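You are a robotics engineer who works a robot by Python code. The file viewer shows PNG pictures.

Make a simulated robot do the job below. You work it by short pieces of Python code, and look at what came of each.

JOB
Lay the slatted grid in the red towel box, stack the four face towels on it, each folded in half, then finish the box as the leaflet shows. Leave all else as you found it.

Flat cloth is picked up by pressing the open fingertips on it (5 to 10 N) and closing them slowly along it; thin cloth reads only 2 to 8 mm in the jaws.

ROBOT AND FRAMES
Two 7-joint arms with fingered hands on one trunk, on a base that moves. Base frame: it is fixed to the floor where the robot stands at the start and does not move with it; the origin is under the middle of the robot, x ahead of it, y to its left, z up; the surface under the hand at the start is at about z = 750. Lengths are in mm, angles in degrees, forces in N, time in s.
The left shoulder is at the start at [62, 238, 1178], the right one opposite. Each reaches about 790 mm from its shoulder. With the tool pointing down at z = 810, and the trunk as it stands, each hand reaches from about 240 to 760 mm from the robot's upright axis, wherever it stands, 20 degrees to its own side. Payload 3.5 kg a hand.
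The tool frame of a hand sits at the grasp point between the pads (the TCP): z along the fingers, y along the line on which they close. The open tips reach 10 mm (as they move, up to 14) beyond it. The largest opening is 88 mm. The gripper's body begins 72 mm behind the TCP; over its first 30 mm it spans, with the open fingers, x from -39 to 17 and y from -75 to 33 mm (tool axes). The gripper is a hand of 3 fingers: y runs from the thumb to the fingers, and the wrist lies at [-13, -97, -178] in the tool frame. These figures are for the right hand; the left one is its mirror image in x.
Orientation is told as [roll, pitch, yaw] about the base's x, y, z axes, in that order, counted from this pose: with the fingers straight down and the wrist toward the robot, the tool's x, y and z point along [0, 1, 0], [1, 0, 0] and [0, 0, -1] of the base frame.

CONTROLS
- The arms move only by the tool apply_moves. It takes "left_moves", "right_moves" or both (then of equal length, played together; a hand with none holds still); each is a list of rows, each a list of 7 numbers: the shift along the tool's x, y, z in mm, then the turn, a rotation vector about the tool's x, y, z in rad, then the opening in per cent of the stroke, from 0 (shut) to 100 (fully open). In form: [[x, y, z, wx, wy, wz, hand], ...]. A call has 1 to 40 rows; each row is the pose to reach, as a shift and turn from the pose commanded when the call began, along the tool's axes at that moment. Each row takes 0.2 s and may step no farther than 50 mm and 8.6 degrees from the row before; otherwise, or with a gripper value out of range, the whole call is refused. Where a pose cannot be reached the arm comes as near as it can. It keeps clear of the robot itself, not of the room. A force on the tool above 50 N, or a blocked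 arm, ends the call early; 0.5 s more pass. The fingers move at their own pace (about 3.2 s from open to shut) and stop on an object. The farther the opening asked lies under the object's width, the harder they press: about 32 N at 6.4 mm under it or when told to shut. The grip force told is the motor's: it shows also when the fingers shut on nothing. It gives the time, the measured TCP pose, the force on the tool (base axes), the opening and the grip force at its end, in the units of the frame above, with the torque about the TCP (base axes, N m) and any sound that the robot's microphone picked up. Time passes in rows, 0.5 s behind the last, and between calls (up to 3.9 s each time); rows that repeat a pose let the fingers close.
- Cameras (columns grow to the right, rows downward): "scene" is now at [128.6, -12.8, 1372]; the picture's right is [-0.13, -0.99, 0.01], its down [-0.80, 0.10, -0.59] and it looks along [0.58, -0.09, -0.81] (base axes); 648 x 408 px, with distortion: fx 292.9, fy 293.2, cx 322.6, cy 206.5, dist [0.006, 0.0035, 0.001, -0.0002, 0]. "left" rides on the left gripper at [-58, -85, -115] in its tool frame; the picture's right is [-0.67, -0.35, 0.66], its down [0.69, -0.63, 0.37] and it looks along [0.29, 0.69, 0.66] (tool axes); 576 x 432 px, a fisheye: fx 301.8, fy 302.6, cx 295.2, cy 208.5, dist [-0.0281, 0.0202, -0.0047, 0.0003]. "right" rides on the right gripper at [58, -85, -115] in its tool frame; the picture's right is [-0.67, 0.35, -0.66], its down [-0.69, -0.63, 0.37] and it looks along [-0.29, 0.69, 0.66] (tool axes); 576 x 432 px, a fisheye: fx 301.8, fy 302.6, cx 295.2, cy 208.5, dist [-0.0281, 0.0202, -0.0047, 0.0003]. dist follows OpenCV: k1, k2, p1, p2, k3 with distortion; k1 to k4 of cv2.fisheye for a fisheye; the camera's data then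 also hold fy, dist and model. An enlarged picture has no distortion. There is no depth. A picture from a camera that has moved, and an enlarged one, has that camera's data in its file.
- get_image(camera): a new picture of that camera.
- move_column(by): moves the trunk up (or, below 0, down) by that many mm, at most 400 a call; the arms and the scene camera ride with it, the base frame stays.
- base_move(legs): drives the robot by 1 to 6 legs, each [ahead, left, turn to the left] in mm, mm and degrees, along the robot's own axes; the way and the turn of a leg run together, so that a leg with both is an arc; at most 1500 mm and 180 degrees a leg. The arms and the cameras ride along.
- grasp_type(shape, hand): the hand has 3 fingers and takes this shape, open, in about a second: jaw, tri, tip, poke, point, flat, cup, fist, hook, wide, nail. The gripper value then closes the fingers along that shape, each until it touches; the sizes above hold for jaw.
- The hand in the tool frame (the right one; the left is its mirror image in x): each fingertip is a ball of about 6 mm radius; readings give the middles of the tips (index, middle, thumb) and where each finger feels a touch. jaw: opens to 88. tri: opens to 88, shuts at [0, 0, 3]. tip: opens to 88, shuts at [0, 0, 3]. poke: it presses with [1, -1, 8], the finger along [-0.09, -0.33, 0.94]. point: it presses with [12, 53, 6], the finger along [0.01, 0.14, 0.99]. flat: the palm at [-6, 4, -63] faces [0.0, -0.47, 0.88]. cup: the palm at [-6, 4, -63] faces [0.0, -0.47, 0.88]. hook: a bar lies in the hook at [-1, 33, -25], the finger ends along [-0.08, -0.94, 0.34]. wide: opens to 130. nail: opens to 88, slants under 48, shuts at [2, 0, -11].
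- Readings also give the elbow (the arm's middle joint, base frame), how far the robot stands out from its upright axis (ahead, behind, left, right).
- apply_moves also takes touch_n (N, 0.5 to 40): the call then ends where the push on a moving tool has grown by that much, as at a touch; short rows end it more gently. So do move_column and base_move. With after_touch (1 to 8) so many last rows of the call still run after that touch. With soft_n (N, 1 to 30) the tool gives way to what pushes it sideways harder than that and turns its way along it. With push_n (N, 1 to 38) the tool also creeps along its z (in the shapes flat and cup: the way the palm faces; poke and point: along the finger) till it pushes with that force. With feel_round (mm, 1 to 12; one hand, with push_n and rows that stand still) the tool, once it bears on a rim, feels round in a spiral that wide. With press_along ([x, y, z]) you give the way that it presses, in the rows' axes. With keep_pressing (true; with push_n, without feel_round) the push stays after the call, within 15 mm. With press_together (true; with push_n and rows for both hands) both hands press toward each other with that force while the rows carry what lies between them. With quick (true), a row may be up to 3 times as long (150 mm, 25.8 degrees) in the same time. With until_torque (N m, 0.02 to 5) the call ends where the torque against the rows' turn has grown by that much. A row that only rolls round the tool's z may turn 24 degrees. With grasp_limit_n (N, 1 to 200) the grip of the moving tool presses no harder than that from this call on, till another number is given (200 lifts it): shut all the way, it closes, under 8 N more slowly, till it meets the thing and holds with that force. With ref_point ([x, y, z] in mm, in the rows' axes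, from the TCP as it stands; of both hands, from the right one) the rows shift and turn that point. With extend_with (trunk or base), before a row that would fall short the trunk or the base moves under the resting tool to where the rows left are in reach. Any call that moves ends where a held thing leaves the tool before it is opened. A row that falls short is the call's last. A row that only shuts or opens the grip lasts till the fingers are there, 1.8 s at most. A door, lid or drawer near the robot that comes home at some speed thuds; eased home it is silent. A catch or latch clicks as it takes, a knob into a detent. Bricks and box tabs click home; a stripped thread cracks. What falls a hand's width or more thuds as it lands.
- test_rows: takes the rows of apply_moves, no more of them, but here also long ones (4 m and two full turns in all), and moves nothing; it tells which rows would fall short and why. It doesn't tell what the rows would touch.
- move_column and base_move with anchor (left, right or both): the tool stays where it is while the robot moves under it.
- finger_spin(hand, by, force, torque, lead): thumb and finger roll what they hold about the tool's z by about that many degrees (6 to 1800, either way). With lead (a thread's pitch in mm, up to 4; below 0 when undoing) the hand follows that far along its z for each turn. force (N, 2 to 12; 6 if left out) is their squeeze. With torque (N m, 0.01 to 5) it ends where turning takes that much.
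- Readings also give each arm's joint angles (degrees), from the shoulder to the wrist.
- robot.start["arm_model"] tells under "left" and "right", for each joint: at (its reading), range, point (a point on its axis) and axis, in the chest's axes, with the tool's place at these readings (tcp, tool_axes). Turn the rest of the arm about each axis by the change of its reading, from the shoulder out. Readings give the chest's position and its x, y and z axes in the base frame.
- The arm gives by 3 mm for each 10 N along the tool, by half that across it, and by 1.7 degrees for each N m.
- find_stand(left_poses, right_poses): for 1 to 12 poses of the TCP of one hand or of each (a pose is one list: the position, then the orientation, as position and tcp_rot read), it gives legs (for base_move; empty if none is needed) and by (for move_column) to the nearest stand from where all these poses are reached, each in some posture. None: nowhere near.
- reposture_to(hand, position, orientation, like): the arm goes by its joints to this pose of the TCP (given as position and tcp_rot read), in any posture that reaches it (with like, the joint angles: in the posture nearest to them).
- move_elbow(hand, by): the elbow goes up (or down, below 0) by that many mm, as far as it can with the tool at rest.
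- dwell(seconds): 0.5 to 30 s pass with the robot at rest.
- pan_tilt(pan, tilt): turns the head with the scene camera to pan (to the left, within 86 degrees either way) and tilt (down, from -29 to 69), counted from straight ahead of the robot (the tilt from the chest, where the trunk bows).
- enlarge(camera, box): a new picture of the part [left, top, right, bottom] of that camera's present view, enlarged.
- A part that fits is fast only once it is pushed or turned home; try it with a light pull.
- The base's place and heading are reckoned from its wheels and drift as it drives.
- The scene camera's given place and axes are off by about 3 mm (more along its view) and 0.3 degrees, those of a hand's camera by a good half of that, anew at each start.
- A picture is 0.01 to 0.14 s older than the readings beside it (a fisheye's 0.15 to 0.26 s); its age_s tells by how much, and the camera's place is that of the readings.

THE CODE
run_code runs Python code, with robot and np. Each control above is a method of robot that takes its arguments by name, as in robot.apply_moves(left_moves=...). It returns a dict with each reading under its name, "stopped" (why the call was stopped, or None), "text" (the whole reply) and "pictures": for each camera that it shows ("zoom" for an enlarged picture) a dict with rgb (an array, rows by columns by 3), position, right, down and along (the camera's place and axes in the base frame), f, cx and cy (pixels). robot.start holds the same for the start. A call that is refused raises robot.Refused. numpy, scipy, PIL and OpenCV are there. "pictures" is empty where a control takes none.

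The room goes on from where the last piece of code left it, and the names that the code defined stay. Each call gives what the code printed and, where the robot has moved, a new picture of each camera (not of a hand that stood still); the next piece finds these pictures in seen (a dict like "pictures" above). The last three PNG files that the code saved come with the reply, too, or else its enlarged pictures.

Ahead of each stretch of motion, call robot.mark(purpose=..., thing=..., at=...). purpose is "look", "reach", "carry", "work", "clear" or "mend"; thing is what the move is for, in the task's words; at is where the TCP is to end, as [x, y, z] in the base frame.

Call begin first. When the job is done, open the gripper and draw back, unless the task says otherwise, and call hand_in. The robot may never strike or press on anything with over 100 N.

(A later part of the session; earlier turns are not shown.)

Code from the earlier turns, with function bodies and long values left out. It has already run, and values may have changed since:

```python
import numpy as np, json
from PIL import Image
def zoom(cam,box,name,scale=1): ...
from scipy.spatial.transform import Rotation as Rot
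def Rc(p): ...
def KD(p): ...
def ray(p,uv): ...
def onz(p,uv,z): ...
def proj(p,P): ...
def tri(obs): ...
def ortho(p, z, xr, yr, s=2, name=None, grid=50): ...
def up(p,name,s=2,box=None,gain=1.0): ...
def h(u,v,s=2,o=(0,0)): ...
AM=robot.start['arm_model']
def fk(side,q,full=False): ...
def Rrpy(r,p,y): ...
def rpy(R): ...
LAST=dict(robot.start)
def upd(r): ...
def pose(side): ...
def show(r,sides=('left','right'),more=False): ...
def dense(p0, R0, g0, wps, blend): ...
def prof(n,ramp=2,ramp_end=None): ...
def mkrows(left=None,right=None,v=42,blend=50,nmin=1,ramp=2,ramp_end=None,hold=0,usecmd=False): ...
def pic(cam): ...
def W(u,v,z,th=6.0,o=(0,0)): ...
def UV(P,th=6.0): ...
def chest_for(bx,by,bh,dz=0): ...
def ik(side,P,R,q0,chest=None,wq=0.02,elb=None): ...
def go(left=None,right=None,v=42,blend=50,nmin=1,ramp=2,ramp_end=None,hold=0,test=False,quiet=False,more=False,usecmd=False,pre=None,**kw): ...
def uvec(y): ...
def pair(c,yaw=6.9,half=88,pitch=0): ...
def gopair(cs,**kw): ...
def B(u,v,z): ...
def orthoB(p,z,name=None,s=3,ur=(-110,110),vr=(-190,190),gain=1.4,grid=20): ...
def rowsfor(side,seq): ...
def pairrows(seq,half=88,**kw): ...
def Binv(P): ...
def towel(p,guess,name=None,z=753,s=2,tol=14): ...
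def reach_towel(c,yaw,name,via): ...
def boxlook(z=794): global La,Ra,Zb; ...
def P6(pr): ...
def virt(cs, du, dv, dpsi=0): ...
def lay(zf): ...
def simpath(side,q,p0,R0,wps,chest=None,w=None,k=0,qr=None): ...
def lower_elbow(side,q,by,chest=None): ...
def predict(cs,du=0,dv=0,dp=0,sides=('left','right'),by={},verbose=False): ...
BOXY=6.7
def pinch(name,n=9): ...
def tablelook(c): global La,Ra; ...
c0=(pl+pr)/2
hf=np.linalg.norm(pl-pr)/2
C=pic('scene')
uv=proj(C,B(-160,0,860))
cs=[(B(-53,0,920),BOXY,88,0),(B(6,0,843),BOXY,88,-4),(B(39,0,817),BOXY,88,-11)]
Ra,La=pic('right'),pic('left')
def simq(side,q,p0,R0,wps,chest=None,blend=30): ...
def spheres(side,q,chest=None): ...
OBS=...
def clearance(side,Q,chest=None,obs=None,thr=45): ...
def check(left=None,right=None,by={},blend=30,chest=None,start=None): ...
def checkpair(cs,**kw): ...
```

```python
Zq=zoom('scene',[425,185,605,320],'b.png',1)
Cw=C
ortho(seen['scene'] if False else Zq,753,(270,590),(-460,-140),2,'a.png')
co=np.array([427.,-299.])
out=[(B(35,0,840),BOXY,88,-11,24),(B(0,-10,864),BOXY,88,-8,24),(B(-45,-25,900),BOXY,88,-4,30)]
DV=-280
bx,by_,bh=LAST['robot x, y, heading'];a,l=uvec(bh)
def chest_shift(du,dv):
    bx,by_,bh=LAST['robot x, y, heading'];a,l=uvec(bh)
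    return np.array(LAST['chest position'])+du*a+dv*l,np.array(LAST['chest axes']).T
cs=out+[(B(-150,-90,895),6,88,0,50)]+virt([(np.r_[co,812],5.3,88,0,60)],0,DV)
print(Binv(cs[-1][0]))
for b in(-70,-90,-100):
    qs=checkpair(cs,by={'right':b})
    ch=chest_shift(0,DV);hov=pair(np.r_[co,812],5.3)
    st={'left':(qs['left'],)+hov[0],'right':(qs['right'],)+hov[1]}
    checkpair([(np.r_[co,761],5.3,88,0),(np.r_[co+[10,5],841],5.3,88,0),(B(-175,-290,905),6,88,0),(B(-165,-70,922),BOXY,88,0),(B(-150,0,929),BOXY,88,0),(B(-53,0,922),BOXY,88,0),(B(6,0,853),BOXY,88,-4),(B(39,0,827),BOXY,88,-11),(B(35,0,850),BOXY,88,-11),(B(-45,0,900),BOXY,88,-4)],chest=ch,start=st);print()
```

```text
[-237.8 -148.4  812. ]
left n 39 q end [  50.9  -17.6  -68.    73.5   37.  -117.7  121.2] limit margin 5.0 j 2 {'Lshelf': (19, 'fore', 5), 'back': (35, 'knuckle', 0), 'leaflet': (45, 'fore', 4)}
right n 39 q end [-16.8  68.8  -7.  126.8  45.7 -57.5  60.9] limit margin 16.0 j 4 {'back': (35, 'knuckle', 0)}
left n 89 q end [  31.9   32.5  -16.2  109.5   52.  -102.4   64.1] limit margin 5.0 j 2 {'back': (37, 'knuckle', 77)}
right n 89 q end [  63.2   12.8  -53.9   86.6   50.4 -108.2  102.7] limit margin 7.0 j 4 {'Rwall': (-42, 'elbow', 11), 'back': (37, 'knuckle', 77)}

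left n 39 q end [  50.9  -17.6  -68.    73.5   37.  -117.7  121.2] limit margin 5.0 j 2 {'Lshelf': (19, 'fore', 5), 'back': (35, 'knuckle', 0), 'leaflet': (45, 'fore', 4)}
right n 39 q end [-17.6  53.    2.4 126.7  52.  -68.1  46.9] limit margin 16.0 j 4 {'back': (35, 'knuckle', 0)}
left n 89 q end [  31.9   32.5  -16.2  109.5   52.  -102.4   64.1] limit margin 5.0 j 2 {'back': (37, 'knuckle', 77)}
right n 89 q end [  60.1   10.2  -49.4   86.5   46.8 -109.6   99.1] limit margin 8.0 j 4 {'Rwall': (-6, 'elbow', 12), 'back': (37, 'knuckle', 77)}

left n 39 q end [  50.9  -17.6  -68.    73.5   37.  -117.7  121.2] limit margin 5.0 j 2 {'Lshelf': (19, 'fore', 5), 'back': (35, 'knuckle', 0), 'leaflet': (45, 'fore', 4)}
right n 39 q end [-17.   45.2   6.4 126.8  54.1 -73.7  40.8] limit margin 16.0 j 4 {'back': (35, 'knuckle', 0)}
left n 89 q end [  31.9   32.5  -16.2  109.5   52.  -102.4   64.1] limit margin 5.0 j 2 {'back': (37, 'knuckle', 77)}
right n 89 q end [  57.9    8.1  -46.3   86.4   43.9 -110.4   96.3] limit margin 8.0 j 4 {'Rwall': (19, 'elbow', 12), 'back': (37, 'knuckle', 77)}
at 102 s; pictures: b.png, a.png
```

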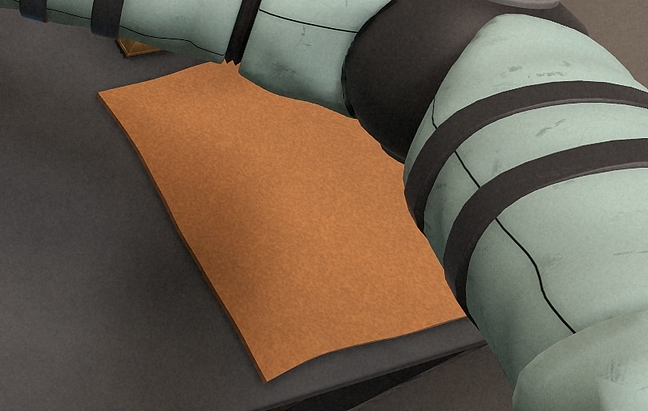

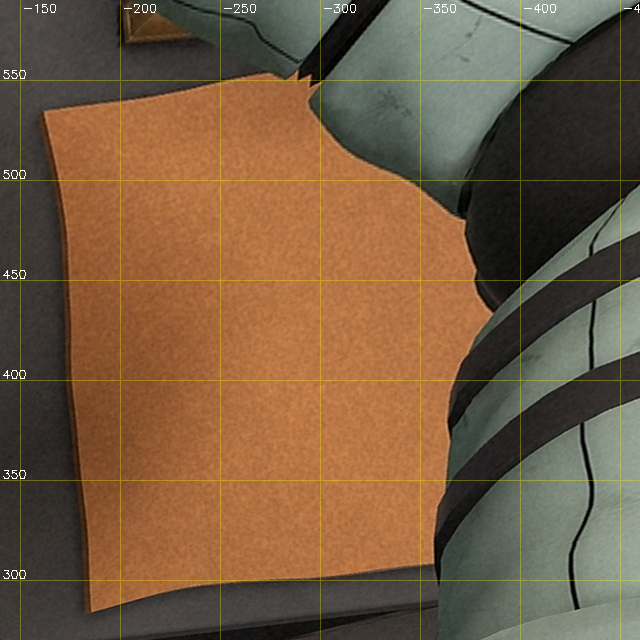

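```python
robot.mark(purpose='clear',thing='white face towel',at=list(B(-45,-113,900)))
r=upd(robot.move_elbow(hand='right',by=-108));show(r,['right'],True)
out=[(B(36,0,841),BOXY,88,-11,24),(B(0,-10,865),BOXY,88,-8,24),(B(-45,-25,900),BOXY,88,-4,30)]
cs=out+[(B(-150,-90,895),6,88,0,50)]+virt([(np.r_[co,812],5.3,88,0,60)],0,DV)
qs=checkpair(cs,blend=20)
ch=chest_shift(0,DV);hov=pair(np.r_[co,812],5.3)
st={'left':(qs['left'],)+hov[0],'right':(qs['right'],)+hov[1]}
checkpair([(np.r_[co,761],5.3,88,0),(np.r_[co+[10,5],841],5.3,88,0),(B(-175,-290,905),6,88,0),(B(-165,-70,922),BOXY,88,0)],chest=ch,start=st)
gopair(cs,v=30,blend=20,pre={'left':[7,14,21],'right':[7,14,21]},test=True)
```

```text
t 103.5 stopped: None
  right [661.7, 70.4, 817.3] [0.0, -10.8, 6.6] F [-1.6, 0.9, -2.6] M [0.08, -0.32, 0.04] open 7.0 gf 31.2 elb [284.0, -99.0, 952.0]
    q [35.8, 29.8, -22.4, 83.5, 32.9, -66.8, 50.2] tips [[5.7, 12.3, 4.1], [-8.6, 12.2, 3.1], [1.5, -3.3, 0.3]]
left n 39 q end [  51.   -17.7  -68.    73.5   37.1 -117.8  121.3] limit margin 5.0 j 2 {'Lshelf': (18, 'fore', 4), 'back': (34, 'knuckle', 0), 'leaflet': (44, 'fore', 4)}
right n 40 q end [-16.8  44.2   7.1 126.8  54.5 -74.4  40. ] limit margin 16.0 j 4 {'back': (35, 'knuckle', 0)}
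left n 49 q end [  27.8   26.5  -24.3  133.4   65.9 -138.7   95.7] limit margin 5.0 j 2 {}
right n 49 q end [  36.9    7.4  -37.9  120.9   58.2 -149.   108.1] limit margin 8.0 j 4 {'Rwall': (23, 'elbow', 13)}
18 rows: every row is in reach
left fingertips at the last pose, as now bent (base frame): [[396.0, 62.0, 809.0], [394.0, 74.0, 810.0], [381.0, 65.0, 812.0]]
right fingertips at the last pose, as now bent (base frame): [[413.0, -101.0, 807.0], [415.0, -115.0, 808.0], [399.0, -108.0, 811.0]]
at 104 s; pictures: scene
```

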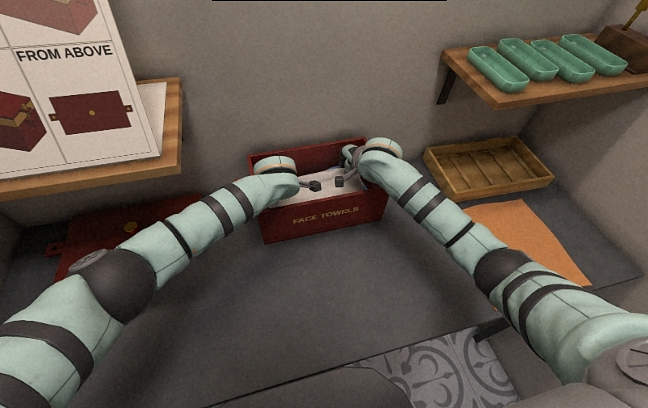

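```python
r=gopair(out,v=26,blend=20,ramp_end=1,pre={'left':[7,14,21],'right':[7,14,21]})
boxlook(803)
if r['stopped'] is None:
    robot.mark(purpose='reach',thing='orange face towel',at=list(pair(np.r_[co,762],5.3)[1][0]))
    r=gopair(cs[3:],v=40,more=True,ramp=1);print(r['stands out'])
```

```text
t 106.5 stopped: None
  left [560.0, 212.3, 900.3] [0.0, -4.1, 6.5] F [1.4, -1.1, -1.6] M [0.24, 0.23, -0.12] open 25.2 gf 0.0 elb [307.0, 458.0, 1017.0]
  right [581.1, 36.8, 899.8] [0.2, -4.5, 6.5] F [1.0, 1.4, -2.8] M [0.0, 0.05, 0.18] open 24.0 gf 0.1 elb [257.0, -141.0, 955.0]
  > left joints allow a turn about the tool's z of: [120.0, -40.0]
  > right joints allow a turn about the tool's z of: [60.0, -280.0]
t 108.6 stopped: None
  left [386.1, 65.6, 811.8] [-0.1, 0.0, 5.3] F [1.1, -1.1, 0.8] M [0.48, 0.28, 0.09] open 52.4 gf 0.0 elb [295.0, 354.0, 1045.0]
    q [74.9, -12.1, -86.2, 74.7, 63.7, -110.3, 140.5] tips [[-5.2, 32.7, 3.3], [8.5, 31.5, 3.6], [-0.1, -33.4, 2.5]]
  right [401.6, -108.6, 813.4] [0.2, 0.4, 5.6] F [1.0, 0.6, -0.8] M [-0.05, 0.04, 0.06] open 53.4 gf 0.1 elb [34.0, -217.0, 963.0]
    q [-16.4, 42.8, 7.9, 127.5, 55.5, -77.0, 39.5] tips [[4.4, 31.7, 4.0], [-9.4, 31.7, 4.5], [0.0, -32.7, 2.7]]
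  > left joints allow a turn about the tool's z of: [80.0, -10.0]
  > right joints allow a turn about the tool's z of: [50.0, -280.0]
[410.0, 260.0, 320.0, 520.0]
at 109 s; pictures: scene, right, left, a.png, b.png
```

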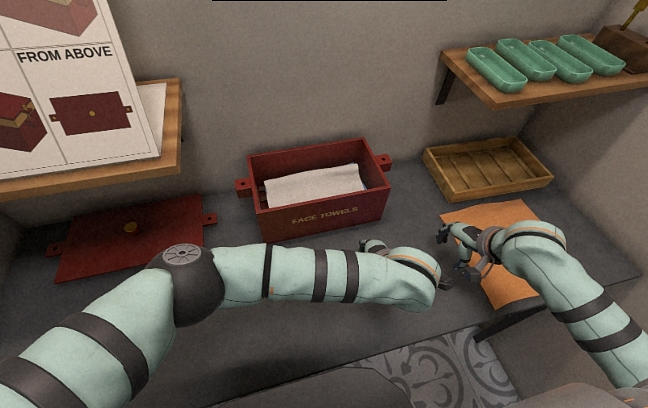

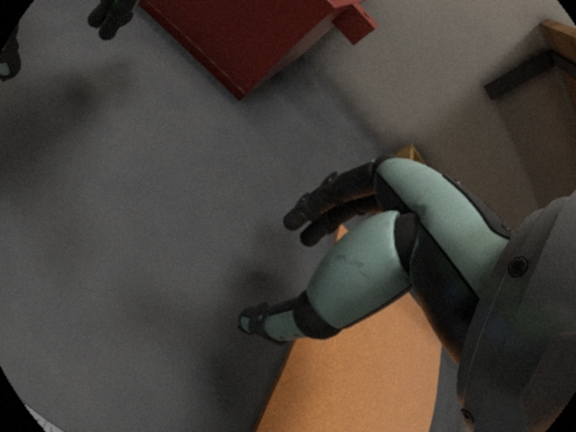

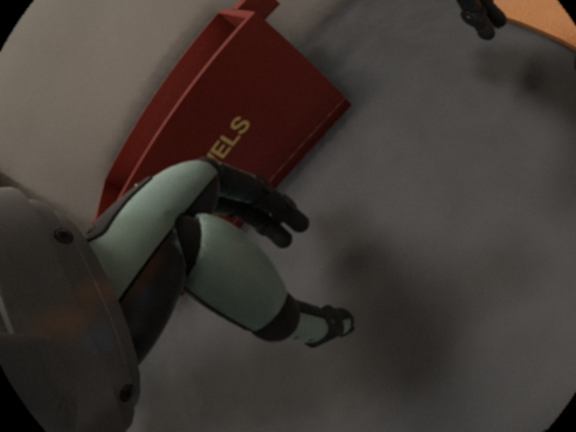

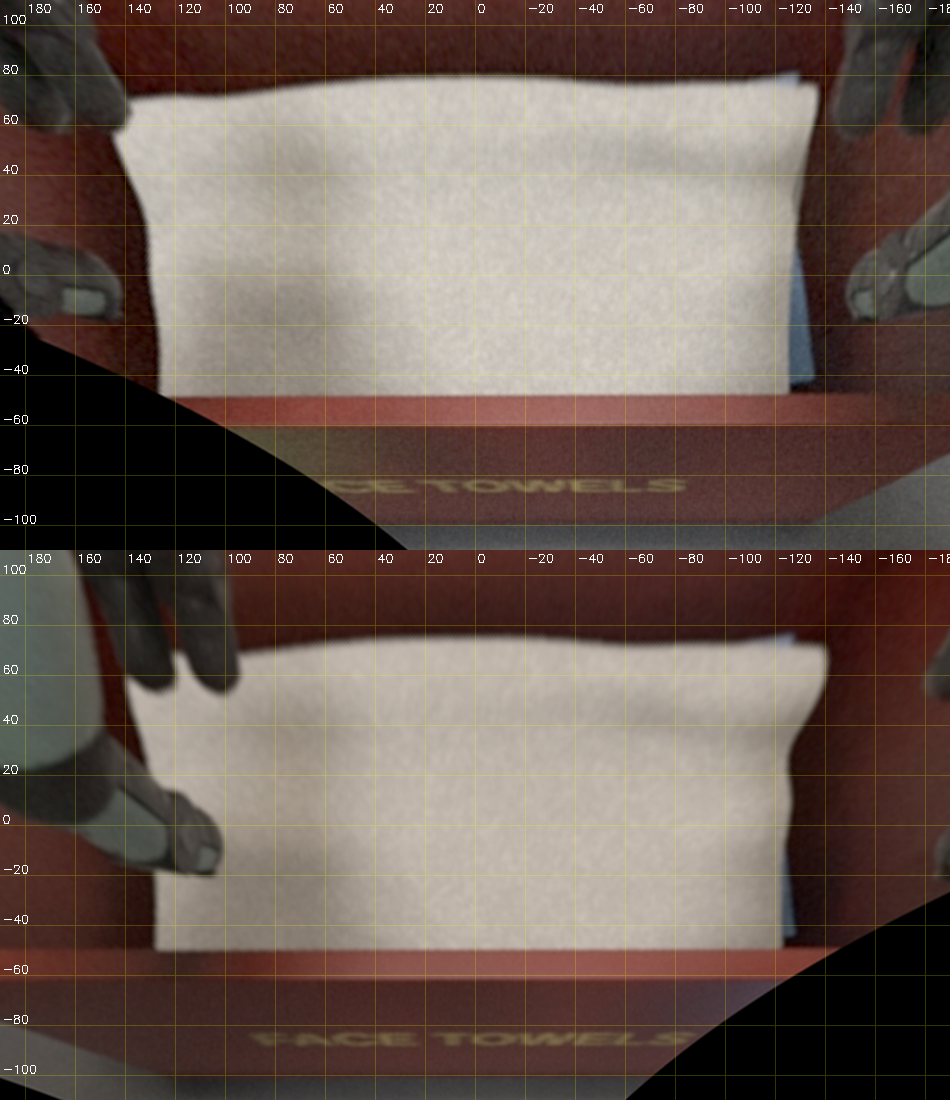

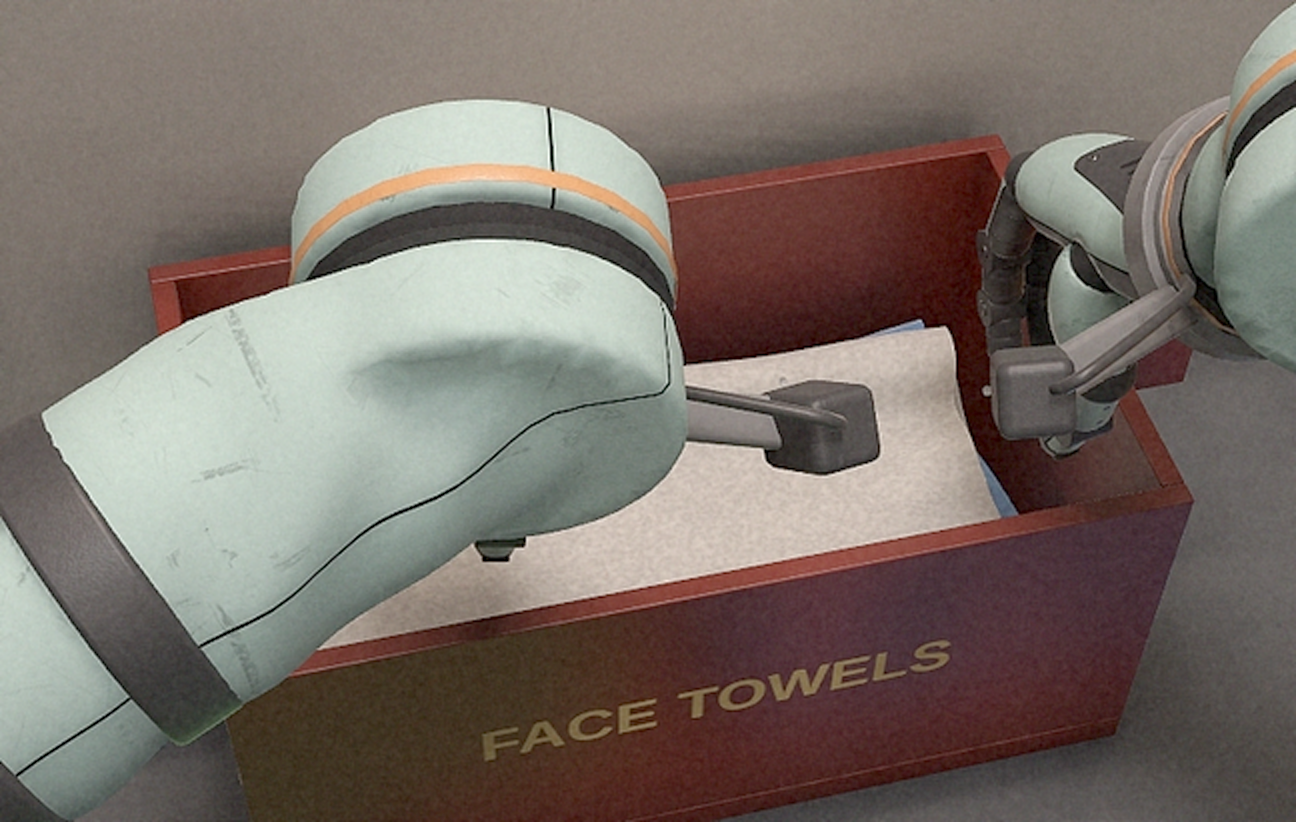

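```python
C=pic('scene');uv=proj(C,B(0,0,860));Zb0=zoom('scene',[int(uv[0]-90),int(uv[1]-55),int(uv[0]+90),int(uv[1]+55)],'c.png',2)
r=upd(robot.base_move(legs=[[0,-278,0]]));show(r);print(r['robot x, y, heading'],r['stands out'])
tablelook(co)
C=pic('scene');uv=proj(C,B(0,0,860));Zb=zoom('scene',[int(uv[0]-100),int(uv[1]-60),int(uv[0]+100),int(uv[1]+60)],'b.png',2);orthoB(Zb,878,'b.png')
```

```text
t 111.1 stopped: None
  left [418.7, -217.0, 812.2] [-0.2, 0.1, 5.0] F [1.7, -1.0, -0.4] M [0.55, 0.2, 0.03] open 52.4 gf 0.0 elb [329.0, 72.0, 1044.0]
  right [433.4, -391.6, 813.3] [0.1, 0.4, 5.3] F [-0.2, 0.9, -2.8] M [0.02, -0.16, 0.26] open 53.4 gf 0.1 elb [65.0, -498.0, 963.0]
[52.9, -50.1, 6.3] [410.0, 260.0, 320.0, 520.0]
at 111 s; pictures: scene, right, left, c.png, a.png, b.png
```

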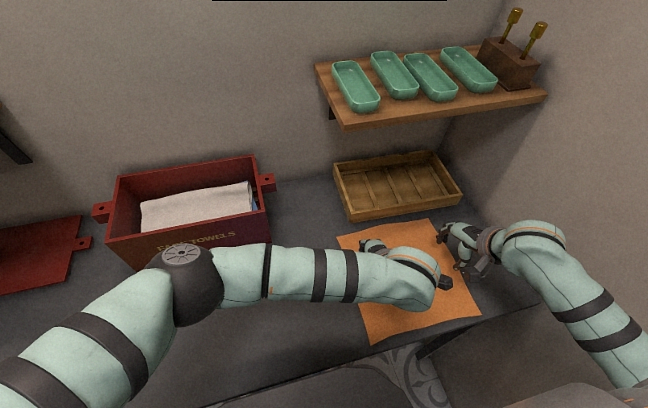

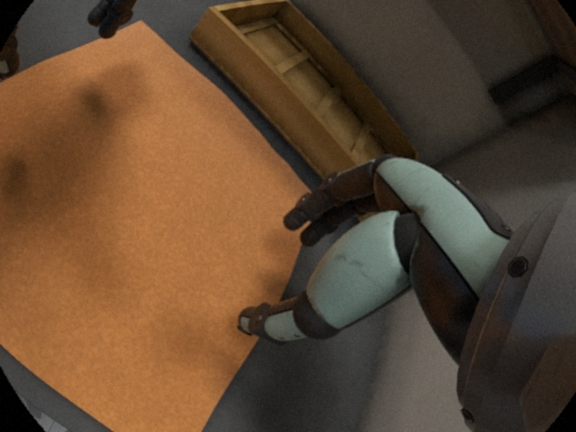

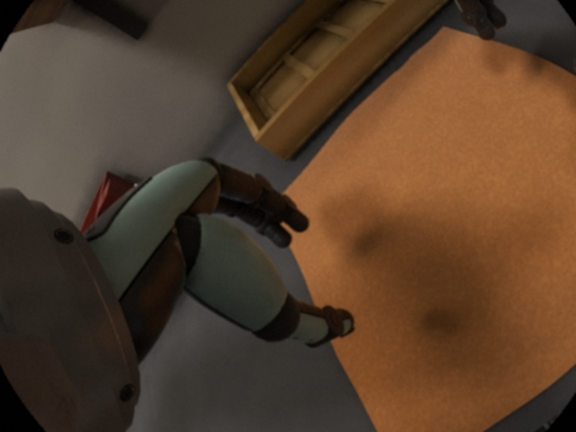

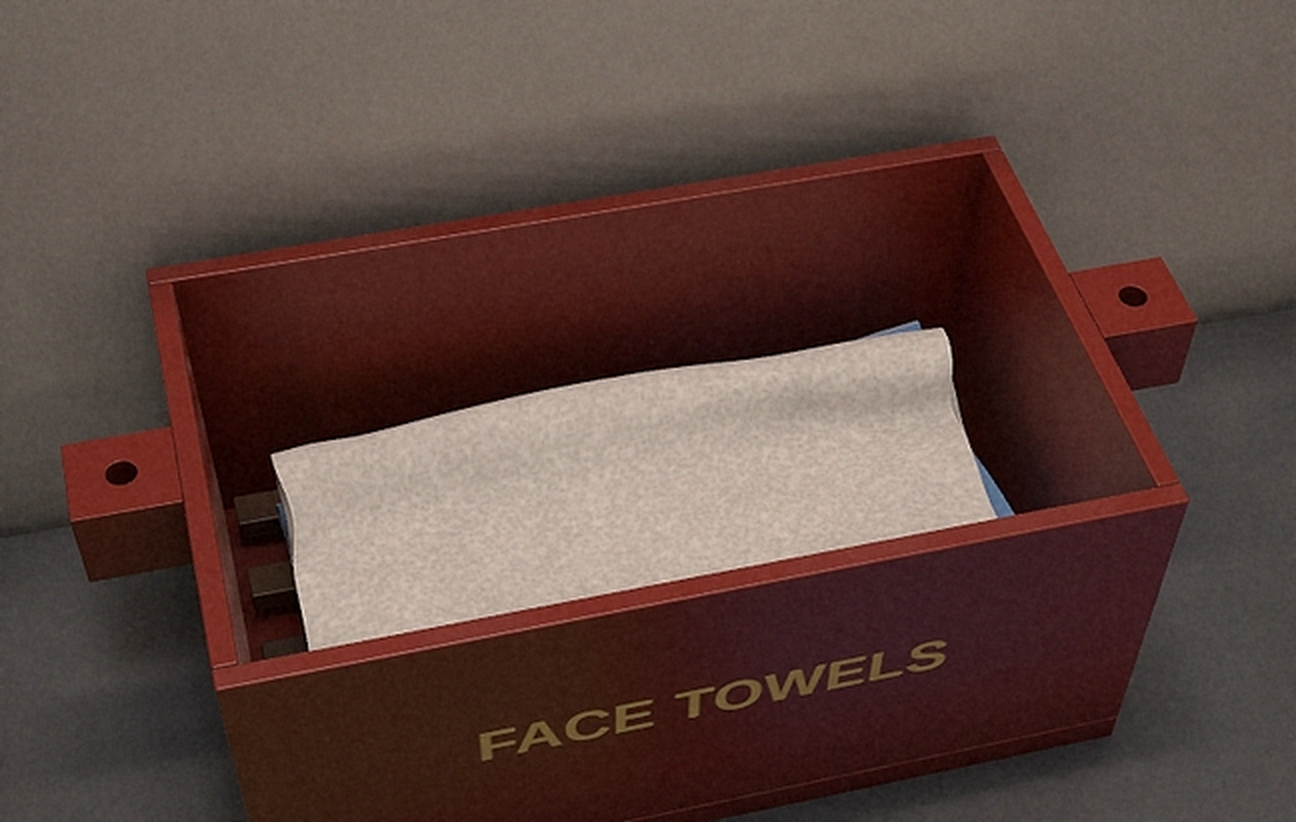

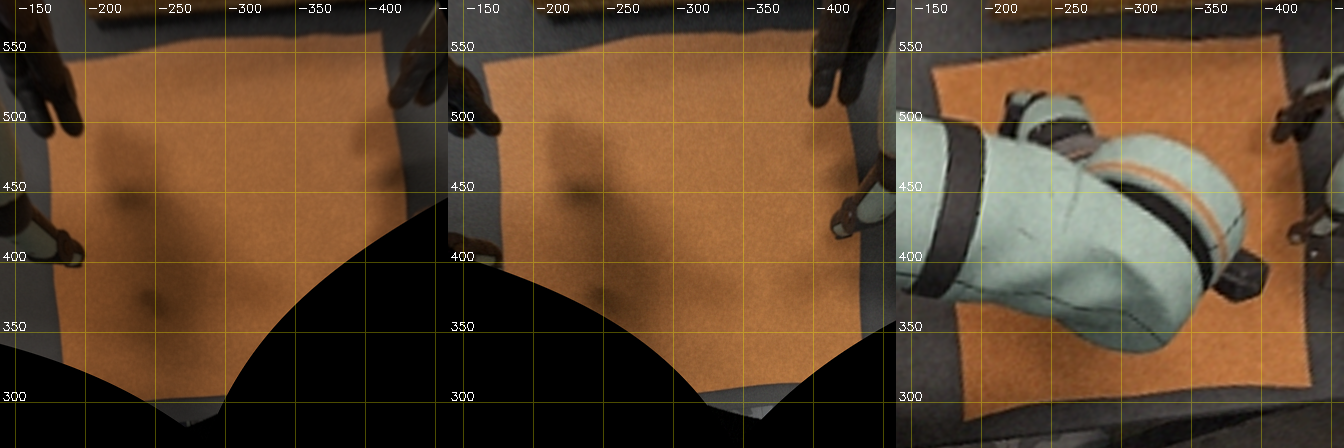

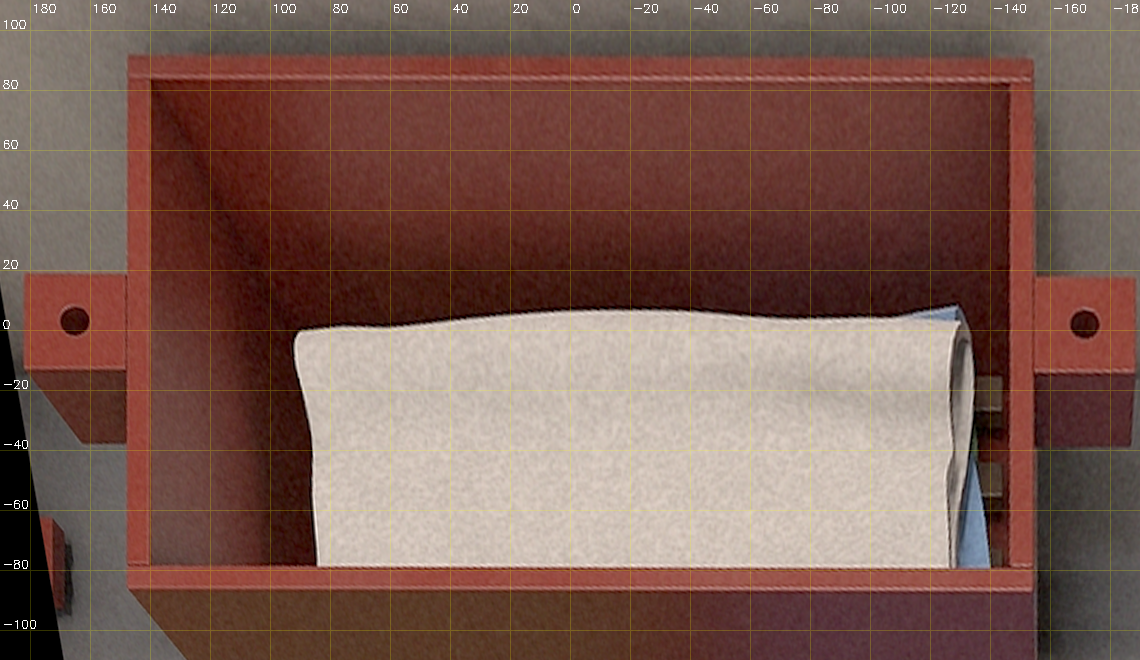

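```python
sh=B(2.6,-3.2,0)-B(0,0,0)
Zs=dict(Zb0);Zs['position']=Zb0['position']+sh
for a_,b_ in(((945,329),(3,-130)),((272,455),(-1,91))):
    X=tri([(Zs,h(*a_)),(Zb,proj(Zb,B(b_[0],b_[1],878)))]);print(Binv(X[0])-[2.6,-3.2,0],X[1])
BOXC=B(2.6,-3.2,0)[:2];BOXY=6.55
co=np.array([429.3,-301.])
cs=[(np.r_[co,768],5.2,88,0,60)]
gopair(cs,test=True)
r=gopair(cs,v=25,ramp=1);print(r['stands out'])
if r['stopped'] is None and np.linalg.norm((pose('left')[0]+pose('right')[0])[:2]/2-co)<3: pinch('orange face towel')
tablelook(co)
```

```text
[  46.5 -123.6  827.6] [0.5, 0.5]
[ 46.  121.8 824. ] [0.1, 0.1]
3 rows: every row is in reach
left fingertips at the last pose, as now bent (base frame): [[454.0, -216.0, 764.0], [453.0, -202.0, 764.0], [389.0, -217.0, 765.0]]
right fingertips at the last pose, as now bent (base frame): [[469.0, -381.0, 764.0], [470.0, -395.0, 764.0], [405.0, -392.0, 765.0]]
t 112.9 stopped: None
  left [421.1, -213.2, 768.2] [-0.2, 0.1, 5.0] F [1.7, -0.7, -0.1] M [0.22, 0.43, 0.31] open 52.4 gf 0.0 elb [318.0, 70.0, 1028.0]
  right [437.1, -389.3, 768.2] [0.1, 0.0, 5.2] F [-0.3, 0.5, -1.7] M [-0.08, -0.09, 0.16] open 53.6 gf 0.1 elb [62.0, -480.0, 947.0]
  > left joints allow a turn about the tool's z of: [80.0, 0.0]
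  > right joints allow a turn about the tool's z of: [50.0, -270.0]
[410.0, 260.0, 320.0, 500.0]
t 119.4 stopped: None
  left [422.8, -212.8, 761.3] [-0.2, -0.3, 5.0] F [2.4, 1.4, 9.6] M [0.38, -0.14, -0.11] open 9.4 gf 32.4 elb [314.0, 67.0, 1025.0]
    q [70.7, -14.2, -91.4, 66.5, 56.1, -100.1, 136.6] tips [[-4.9, 11.4, 2.8], [7.8, 10.6, 2.3], [-1.0, -2.2, 0.1]]
  right [439.2, -389.7, 760.8] [0.0, -0.6, 5.1] F [6.1, -0.3, 10.4] M [-0.21, -0.08, 0.12] open 11.6 gf 32.1 elb [62.0, -478.0, 945.0]
    q [-15.6, 38.1, 3.2, 119.0, 47.1, -66.6, 32.4] tips [[5.0, 12.0, 2.2], [-9.6, 11.9, 1.6], [1.5, -4.3, 0.5]]
  > left joints allow a turn about the tool's z of: [80.0, 0.0]
  > right joints allow a turn about the tool's z of: [50.0, -270.0]
at 120 s; pictures: scene, right, left, a.png
```

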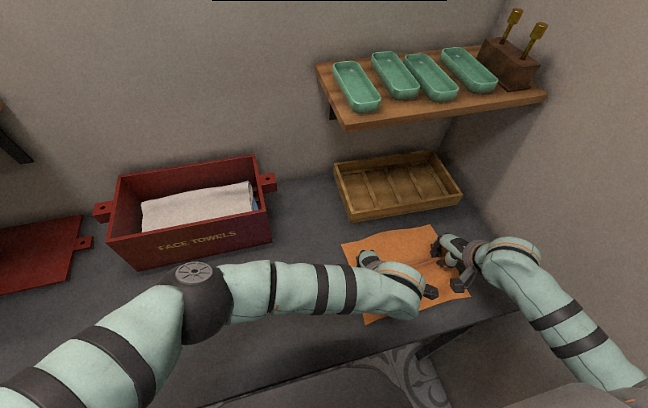

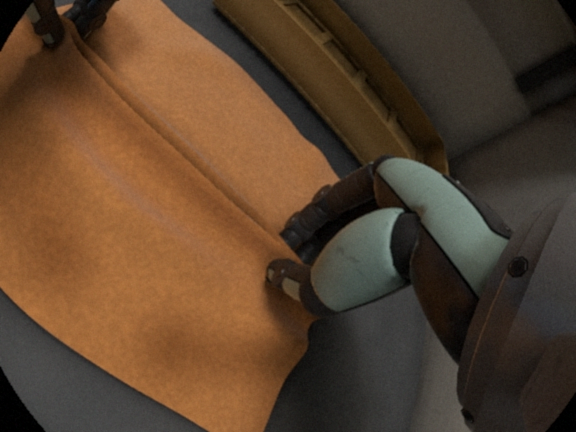

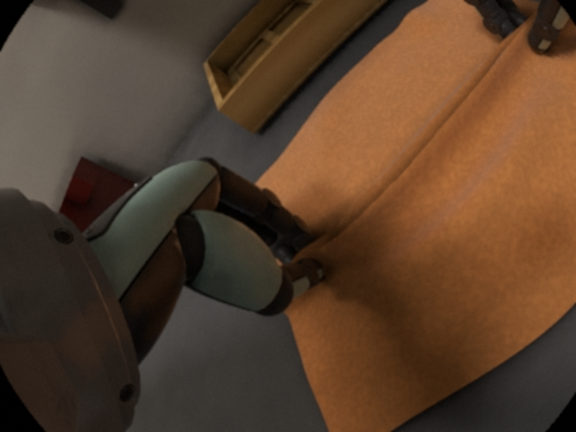

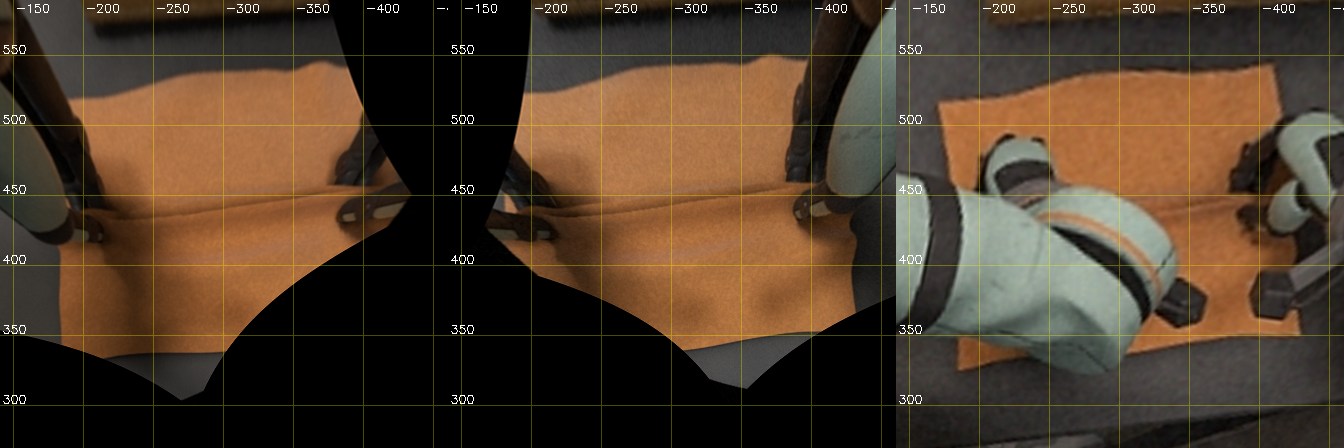

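```python
pl,_=pose('left');pr,_=pose('right');c0=(pl+pr)/2;hf=np.linalg.norm(pl-pr)/2;print(c0,hf,Binv(c0))
OBS['Rwall']=((-900,-900,0),(110,-686,2000))
cs=[(c0+[15,12,80],5.2,hf),(B(-175,-300,905),6,88),(B(-165,-70,924),BOXY,88),(B(-150,0,930),BOXY,88)]
lay4=[(B(-53,0,925),BOXY,88,0),(B(8,0,858),BOXY,88,-4),(B(41,0,833),BOXY,88,-11)]
checkpair(cs+lay4)
gopair(cs,v=32,test=True)
robot.mark(purpose='carry',thing='orange face towel',at=list(B(41,-88,833)))
r=gopair(cs,v=32,more=True,ramp=3)
C=pic('scene');uv=proj(C,B(-160,0,860));Zq=zoom('scene',[int(uv[0]-100),int(uv[1]-60),int(uv[0]+100),int(uv[1]+60)],'b.png',2)
```

```text
[ 431.  -301.2  761. ] 88.82964032348661 [-235.1 -428.5  761. ]
left n 75 q end [ 57.   49.5 -63.7  83.8  40.4 -56.3  81.5] limit margin 8.0 j 2 {'Lshelf': (17, 'fore', 69), 'leaflet': (40, 'fore', 68), 'back': (33, 'knuckle', 74)}
right n 75 q end [ 65.2   4.7 -54.7  54.7  27.5 -73.2  87.2] limit margin 9.0 j 4 {'Rwall': (33, 'elbow', 9), 'back': (33, 'knuckle', 74)}
19 rows: every row is in reach
left fingertips at the last pose, as now bent (base frame): [[466.0, 216.0, 924.0], [465.0, 229.0, 925.0], [453.0, 219.0, 927.0]]
right fingertips at the last pose, as now bent (base frame): [[487.0, 54.0, 922.0], [489.0, 40.0, 922.0], [472.0, 48.0, 924.0]]
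t 124.8 stopped: None
  left [455.2, 220.4, 927.6] [0.1, 0.4, 6.8] F [0.3, -0.3, 0.5] M [0.22, 0.14, -0.2] open 6.4 gf 31.8 elb [215.0, 465.0, 1160.0]
    q [61.1, 76.4, -65.9, 134.5, 66.2, -86.1, 106.6] tips [[-4.9, 11.4, 2.8], [7.5, 7.8, 3.5], [-0.5, -3.1, 0.3]]
  right [476.0, 47.2, 923.8] [-0.1, 0.4, 6.6] F [-0.7, 0.8, -1.8] M [0.08, -0.18, 0.11] open 7.8 gf 32.2 elb [375.0, -243.0, 994.0]
    q [57.5, 11.0, -53.2, 107.5, 69.5, -140.8, 126.4] tips [[4.7, 10.2, 2.9], [-8.4, 11.1, 2.4], [0.8, -5.0, 1.1]]
  > left joints allow a turn about the tool's z of: [310.0, -40.0]
  > right joints allow a turn about the tool's z of: [10.0, -190.0]
at 125 s; pictures: scene, right, left, b.png
```

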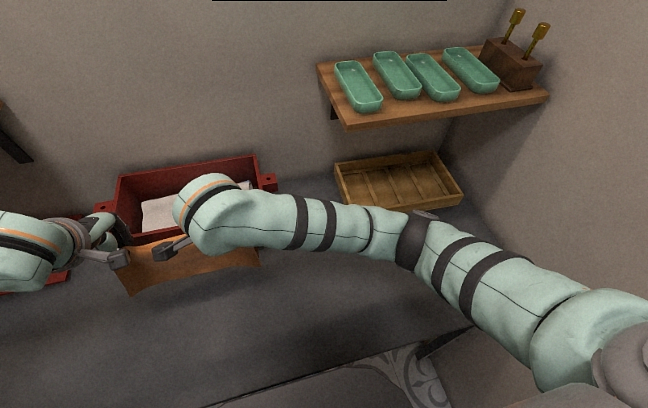

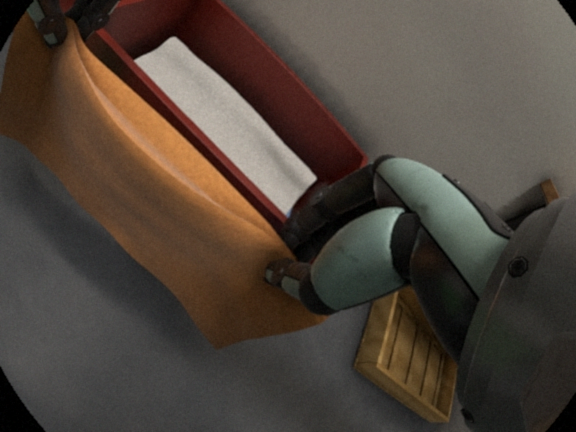

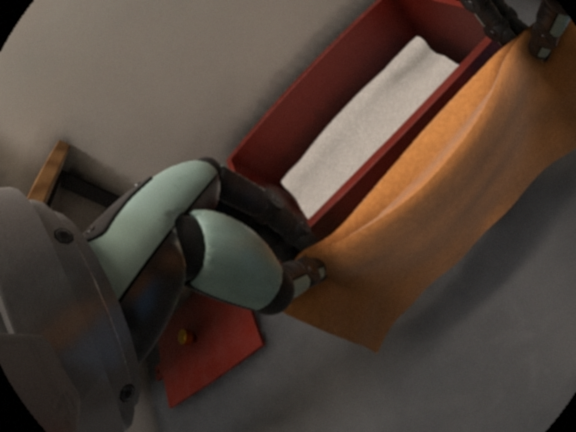

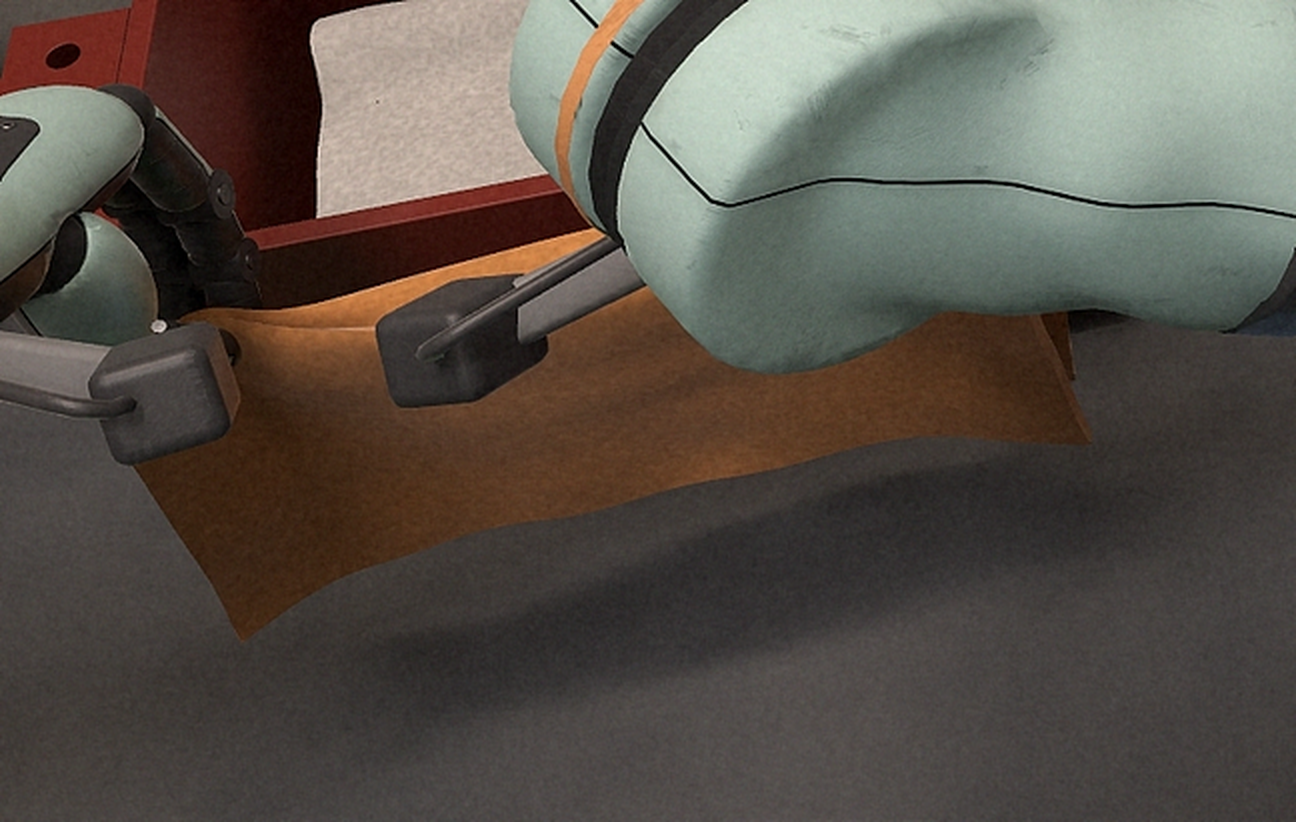

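```python
outp=[(B(38,0,856),BOXY,88,-11),(B(0,-10,880),BOXY,88,-8),(B(-45,-20,903),BOXY,88,-4),(B(-150,-20,903),BOXY,88,0)]
checkpair(lay4);checkpair(lay4+outp,blend=15)
for b in(-60,-120,-160): print(b);checkpair(lay4+outp,blend=15,by={'left':b})
print(np.array([Binv(s[0]) for s in spheres('left',checkpair(lay4)['left']) if s[2] in('fore','elbow')]))
```

```text
left n 24 q end [ 58.8  50.5 -66.8  84.7  40.3 -56.1  84.2] limit margin 10.0 j 4 {'Lshelf': (13, 'fore', 20), 'leaflet': (37, 'fore', 18), 'back': (33, 'knuckle', 23)}
right n 24 q end [ 68.8   7.9 -63.5  56.4  33.9 -73.   93.1] limit margin 25.0 j 6 {'back': (33, 'knuckle', 23)}
left n 46 q end [ 57.6  69.5 -65.8 131.9  61.8 -89.6 108.7] limit margin 10.0 j 4 {'Lshelf': (13, 'fore', 20), 'leaflet': (36, 'fore', 18), 'back': (34, 'knuckle', 23)}
right n 46 q end [  52.6   14.1  -53.1  109.6   62.5 -134.8  120.1] limit margin 25.0 j 6 {'back': (34, 'knuckle', 23)}
-60
left n 46 q end [  41.9   61.8  -46.4  131.3   63.9 -100.1  101.2] limit margin 11.0 j 4 {'Lshelf': (25, 'fore', 17), 'back': (34, 'knuckle', 23)}
right n 46 q end [  52.6   14.1  -53.1  109.6   62.5 -134.8  120.1] limit margin 25.0 j 6 {'back': (34, 'knuckle', 23)}
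-120
left n 46 q end [  31.6   51.3  -32.6  130.7   64.1 -110.    93.8] limit margin 11.0 j 4 {'Lshelf': (38, 'fore', 16), 'back': (34, 'knuckle', 23)}
right n 46 q end [  52.6   14.1  -53.1  109.6   62.5 -134.8  120.1] limit margin 25.0 j 6 {'back': (34, 'knuckle', 23)}
-160
left n 46 q end [  26.7   43.1  -25.2  130.4   63.2 -116.3   88.3] limit margin 12.0 j 4 {'back': (34, 'knuckle', 23)}
right n 46 q end [  52.6   14.1  -53.1  109.6   62.5 -134.8  120.1] limit margin 25.0 j 6 {'back': (34, 'knuckle', 23)}
left n 24 q end [ 58.8  50.5 -66.8  84.7  40.3 -56.1  84.2] limit margin 10.0 j 4 {'Lshelf': (13, 'fore', 20), 'leaflet': (37, 'fore', 18), 'back': (33, 'knuckle', 23)}
right n 24 q end [ 68.8   7.9 -63.5  56.4  33.9 -73.   93.1] limit margin 25.0 j 6 {'back': (33, 'knuckle', 23)}
[[-298.4  278.8 1070.1]
 [-258.1  276.6 1052.8]
 [-238.5  256.3 1045.4]
 [-218.8  236.  1038.1]
 [-199.2  215.7 1030.7]
 [-179.6  195.4 1023.4]
 [-160.   175.1 1016. ]
 [-140.4  154.8 1008.7]
 [-120.8  134.5 1001.4]
 [-101.2  114.2  994. ]]
at 125 s; pictures: none, as the robot has not moved
```

```python
r=upd(robot.move_elbow(hand='left',by=-110));show(r,['left'],True)
checkpair(lay4+outp,blend=15)
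gopair(lay4,v=22,blend=35,test=True)
r=gopair(lay4,v=22,blend=35,more=True,hold=1)
Ra,La=pic('right'),pic('left')
Image.fromarray(np.vstack([orthoB(Ra,812,s=2.5),orthoB(La,812,s=2.5)])).save('a.png')
```

```text
t 126.8 stopped: None
  left [455.3, 220.4, 927.7] [0.0, 0.4, 6.8] F [-0.1, -0.7, 0.2] M [0.48, 0.13, -0.09] open 6.4 gf 32.3 elb [189.0, 446.0, 1049.0]
    q [35.0, 60.6, -32.9, 133.2, 70.5, -106.2, 96.0] tips [[-4.9, 11.4, 2.8], [7.5, 7.8, 3.5], [-0.5, -3.1, 0.3]]
left n 46 q end [  32.6   52.7  -34.3  130.6   63.8 -108.5   94.6] limit margin 11.0 j 4 {'Lshelf': (36, 'fore', 15), 'back': (34, 'knuckle', 23)}
right n 46 q end [  52.5   14.2  -53.3  109.5   62.2 -134.2  119.9] limit margin 25.0 j 6 {'back': (34, 'knuckle', 23)}
13 rows: every row is in reach
left fingertips at the last pose, as now bent (base frame): [[658.0, 239.0, 832.0], [655.0, 252.0, 832.0], [643.0, 242.0, 833.0]]
right fingertips at the last pose, as now bent (base frame): [[677.0, 75.0, 831.0], [678.0, 62.0, 831.0], [661.0, 69.0, 830.0]]
t 130.6 stopped: None
  left [646.0, 242.9, 832.9] [-0.1, -11.1, 6.5] F [0.1, -1.6, -0.1] M [0.36, -0.09, 0.14] open 6.0 gf 32.0 elb [256.0, 368.0, 1000.0]
    q [43.6, 40.6, -39.4, 85.3, 37.6, -64.7, 65.7] tips [[-5.5, 10.6, 3.3], [7.2, 8.8, 3.4], [-1.5, -1.9, -0.3]]
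  right [666.0, 68.4, 832.2] [0.1, -10.6, 6.5] F [-1.5, 1.7, -2.2] M [-0.17, -0.24, 0.16] open 7.2 gf 31.5 elb [399.0, -207.0, 1042.0]
    q [69.7, 8.4, -65.1, 57.2, 35.6, -73.7, 94.5] tips [[4.9, 12.6, 3.3], [-7.3, 11.0, 4.7], [0.7, -3.6, -0.2]]
  > left joints allow a turn about the tool's z of: [100.0, -110.0]
  > right joints allow a turn about the tool's z of: [40.0, -50.0]
at 131 s; pictures: scene, right, left, a.png
```

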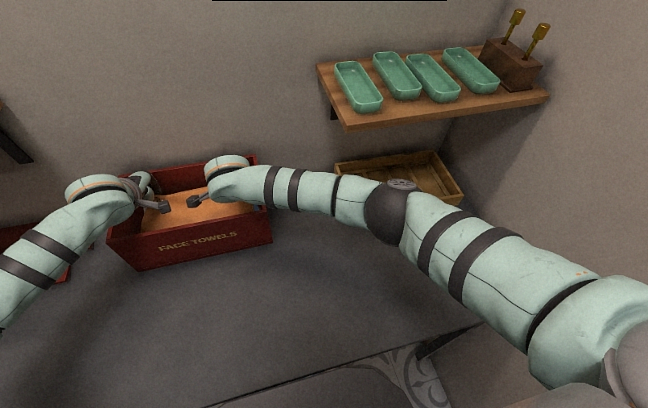

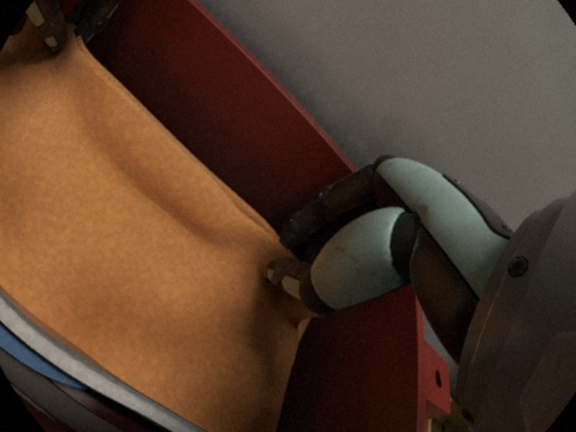

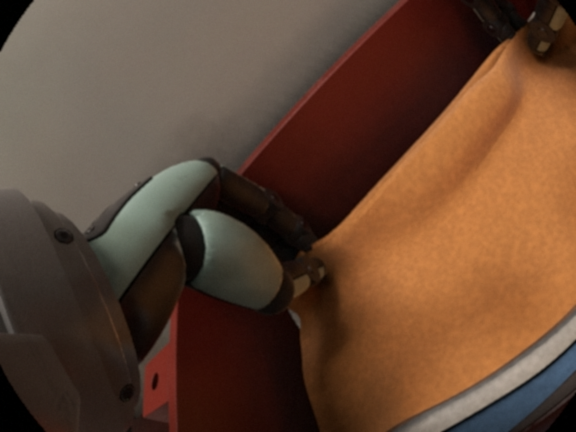

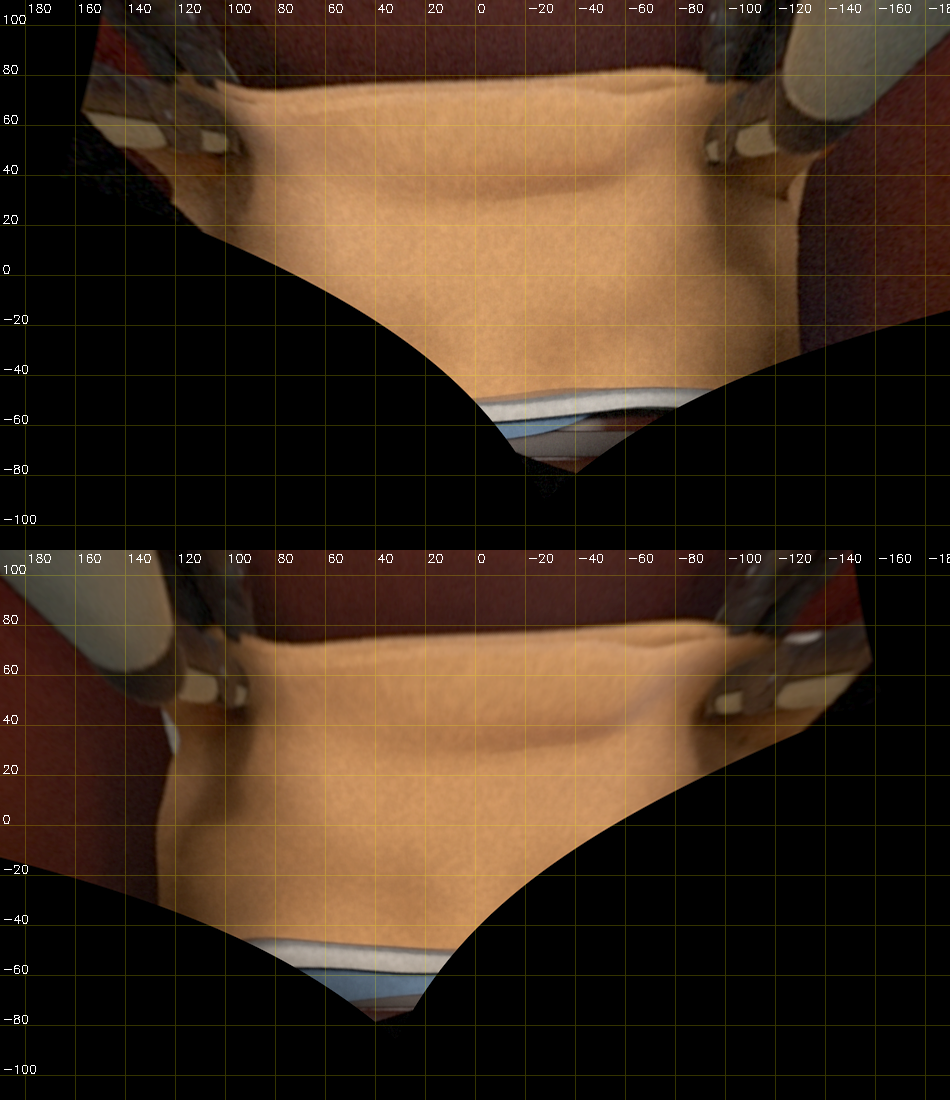

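```python
robot.mark(purpose='clear',thing='orange face towel',at=list(B(5,-88,905)))
checkpair([(B(36,0,860),BOXY,88,-11),(B(5,0,905),BOXY,88,-6)],blend=15)
seq=[(39,833,-11,7),(37,833,-11,14),(35,833,-11,21),(35,837,-11,24),(35,848,-11,24),(33,864,-10,24),(24,882,-9,24),(12,897,-7,24),(5,905,-6,24)]
r=pairrows(seq);show(r)
boxlook(818)
```

```text
left n 10 q end [ 46.   46.3 -35.3  98.5  54.6 -84.8  71.1] limit margin 45.0 j 4 {'back': (33, 'knuckle', 0), 'Lshelf': (29, 'fore', 9)}
right n 10 q end [ 70.5  13.4 -57.5  74.4  49.4 -94.6  96.9] limit margin 31.0 j 2 {'back': (33, 'knuckle', 0)}
t 132.8 stopped: None
  left [610.4, 239.8, 905.2] [0.3, -6.0, 6.5] F [0.3, 0.6, 0.5] M [0.43, 0.14, -0.17] open 21.0 gf 0.0 elb [255.0, 392.0, 1026.0]
  right [630.8, 64.3, 904.7] [0.0, -6.2, 6.6] F [-0.5, 0.3, -3.3] M [-0.02, -0.29, 0.06] open 20.4 gf 0.0 elb [411.0, -231.0, 1057.0]
  > left joints allow a turn about the tool's z of: [130.0, -90.0]
  > right joints allow a turn about the tool's z of: [60.0, -100.0]
at 133 s; pictures: scene, right, left, a.png, b.png
```

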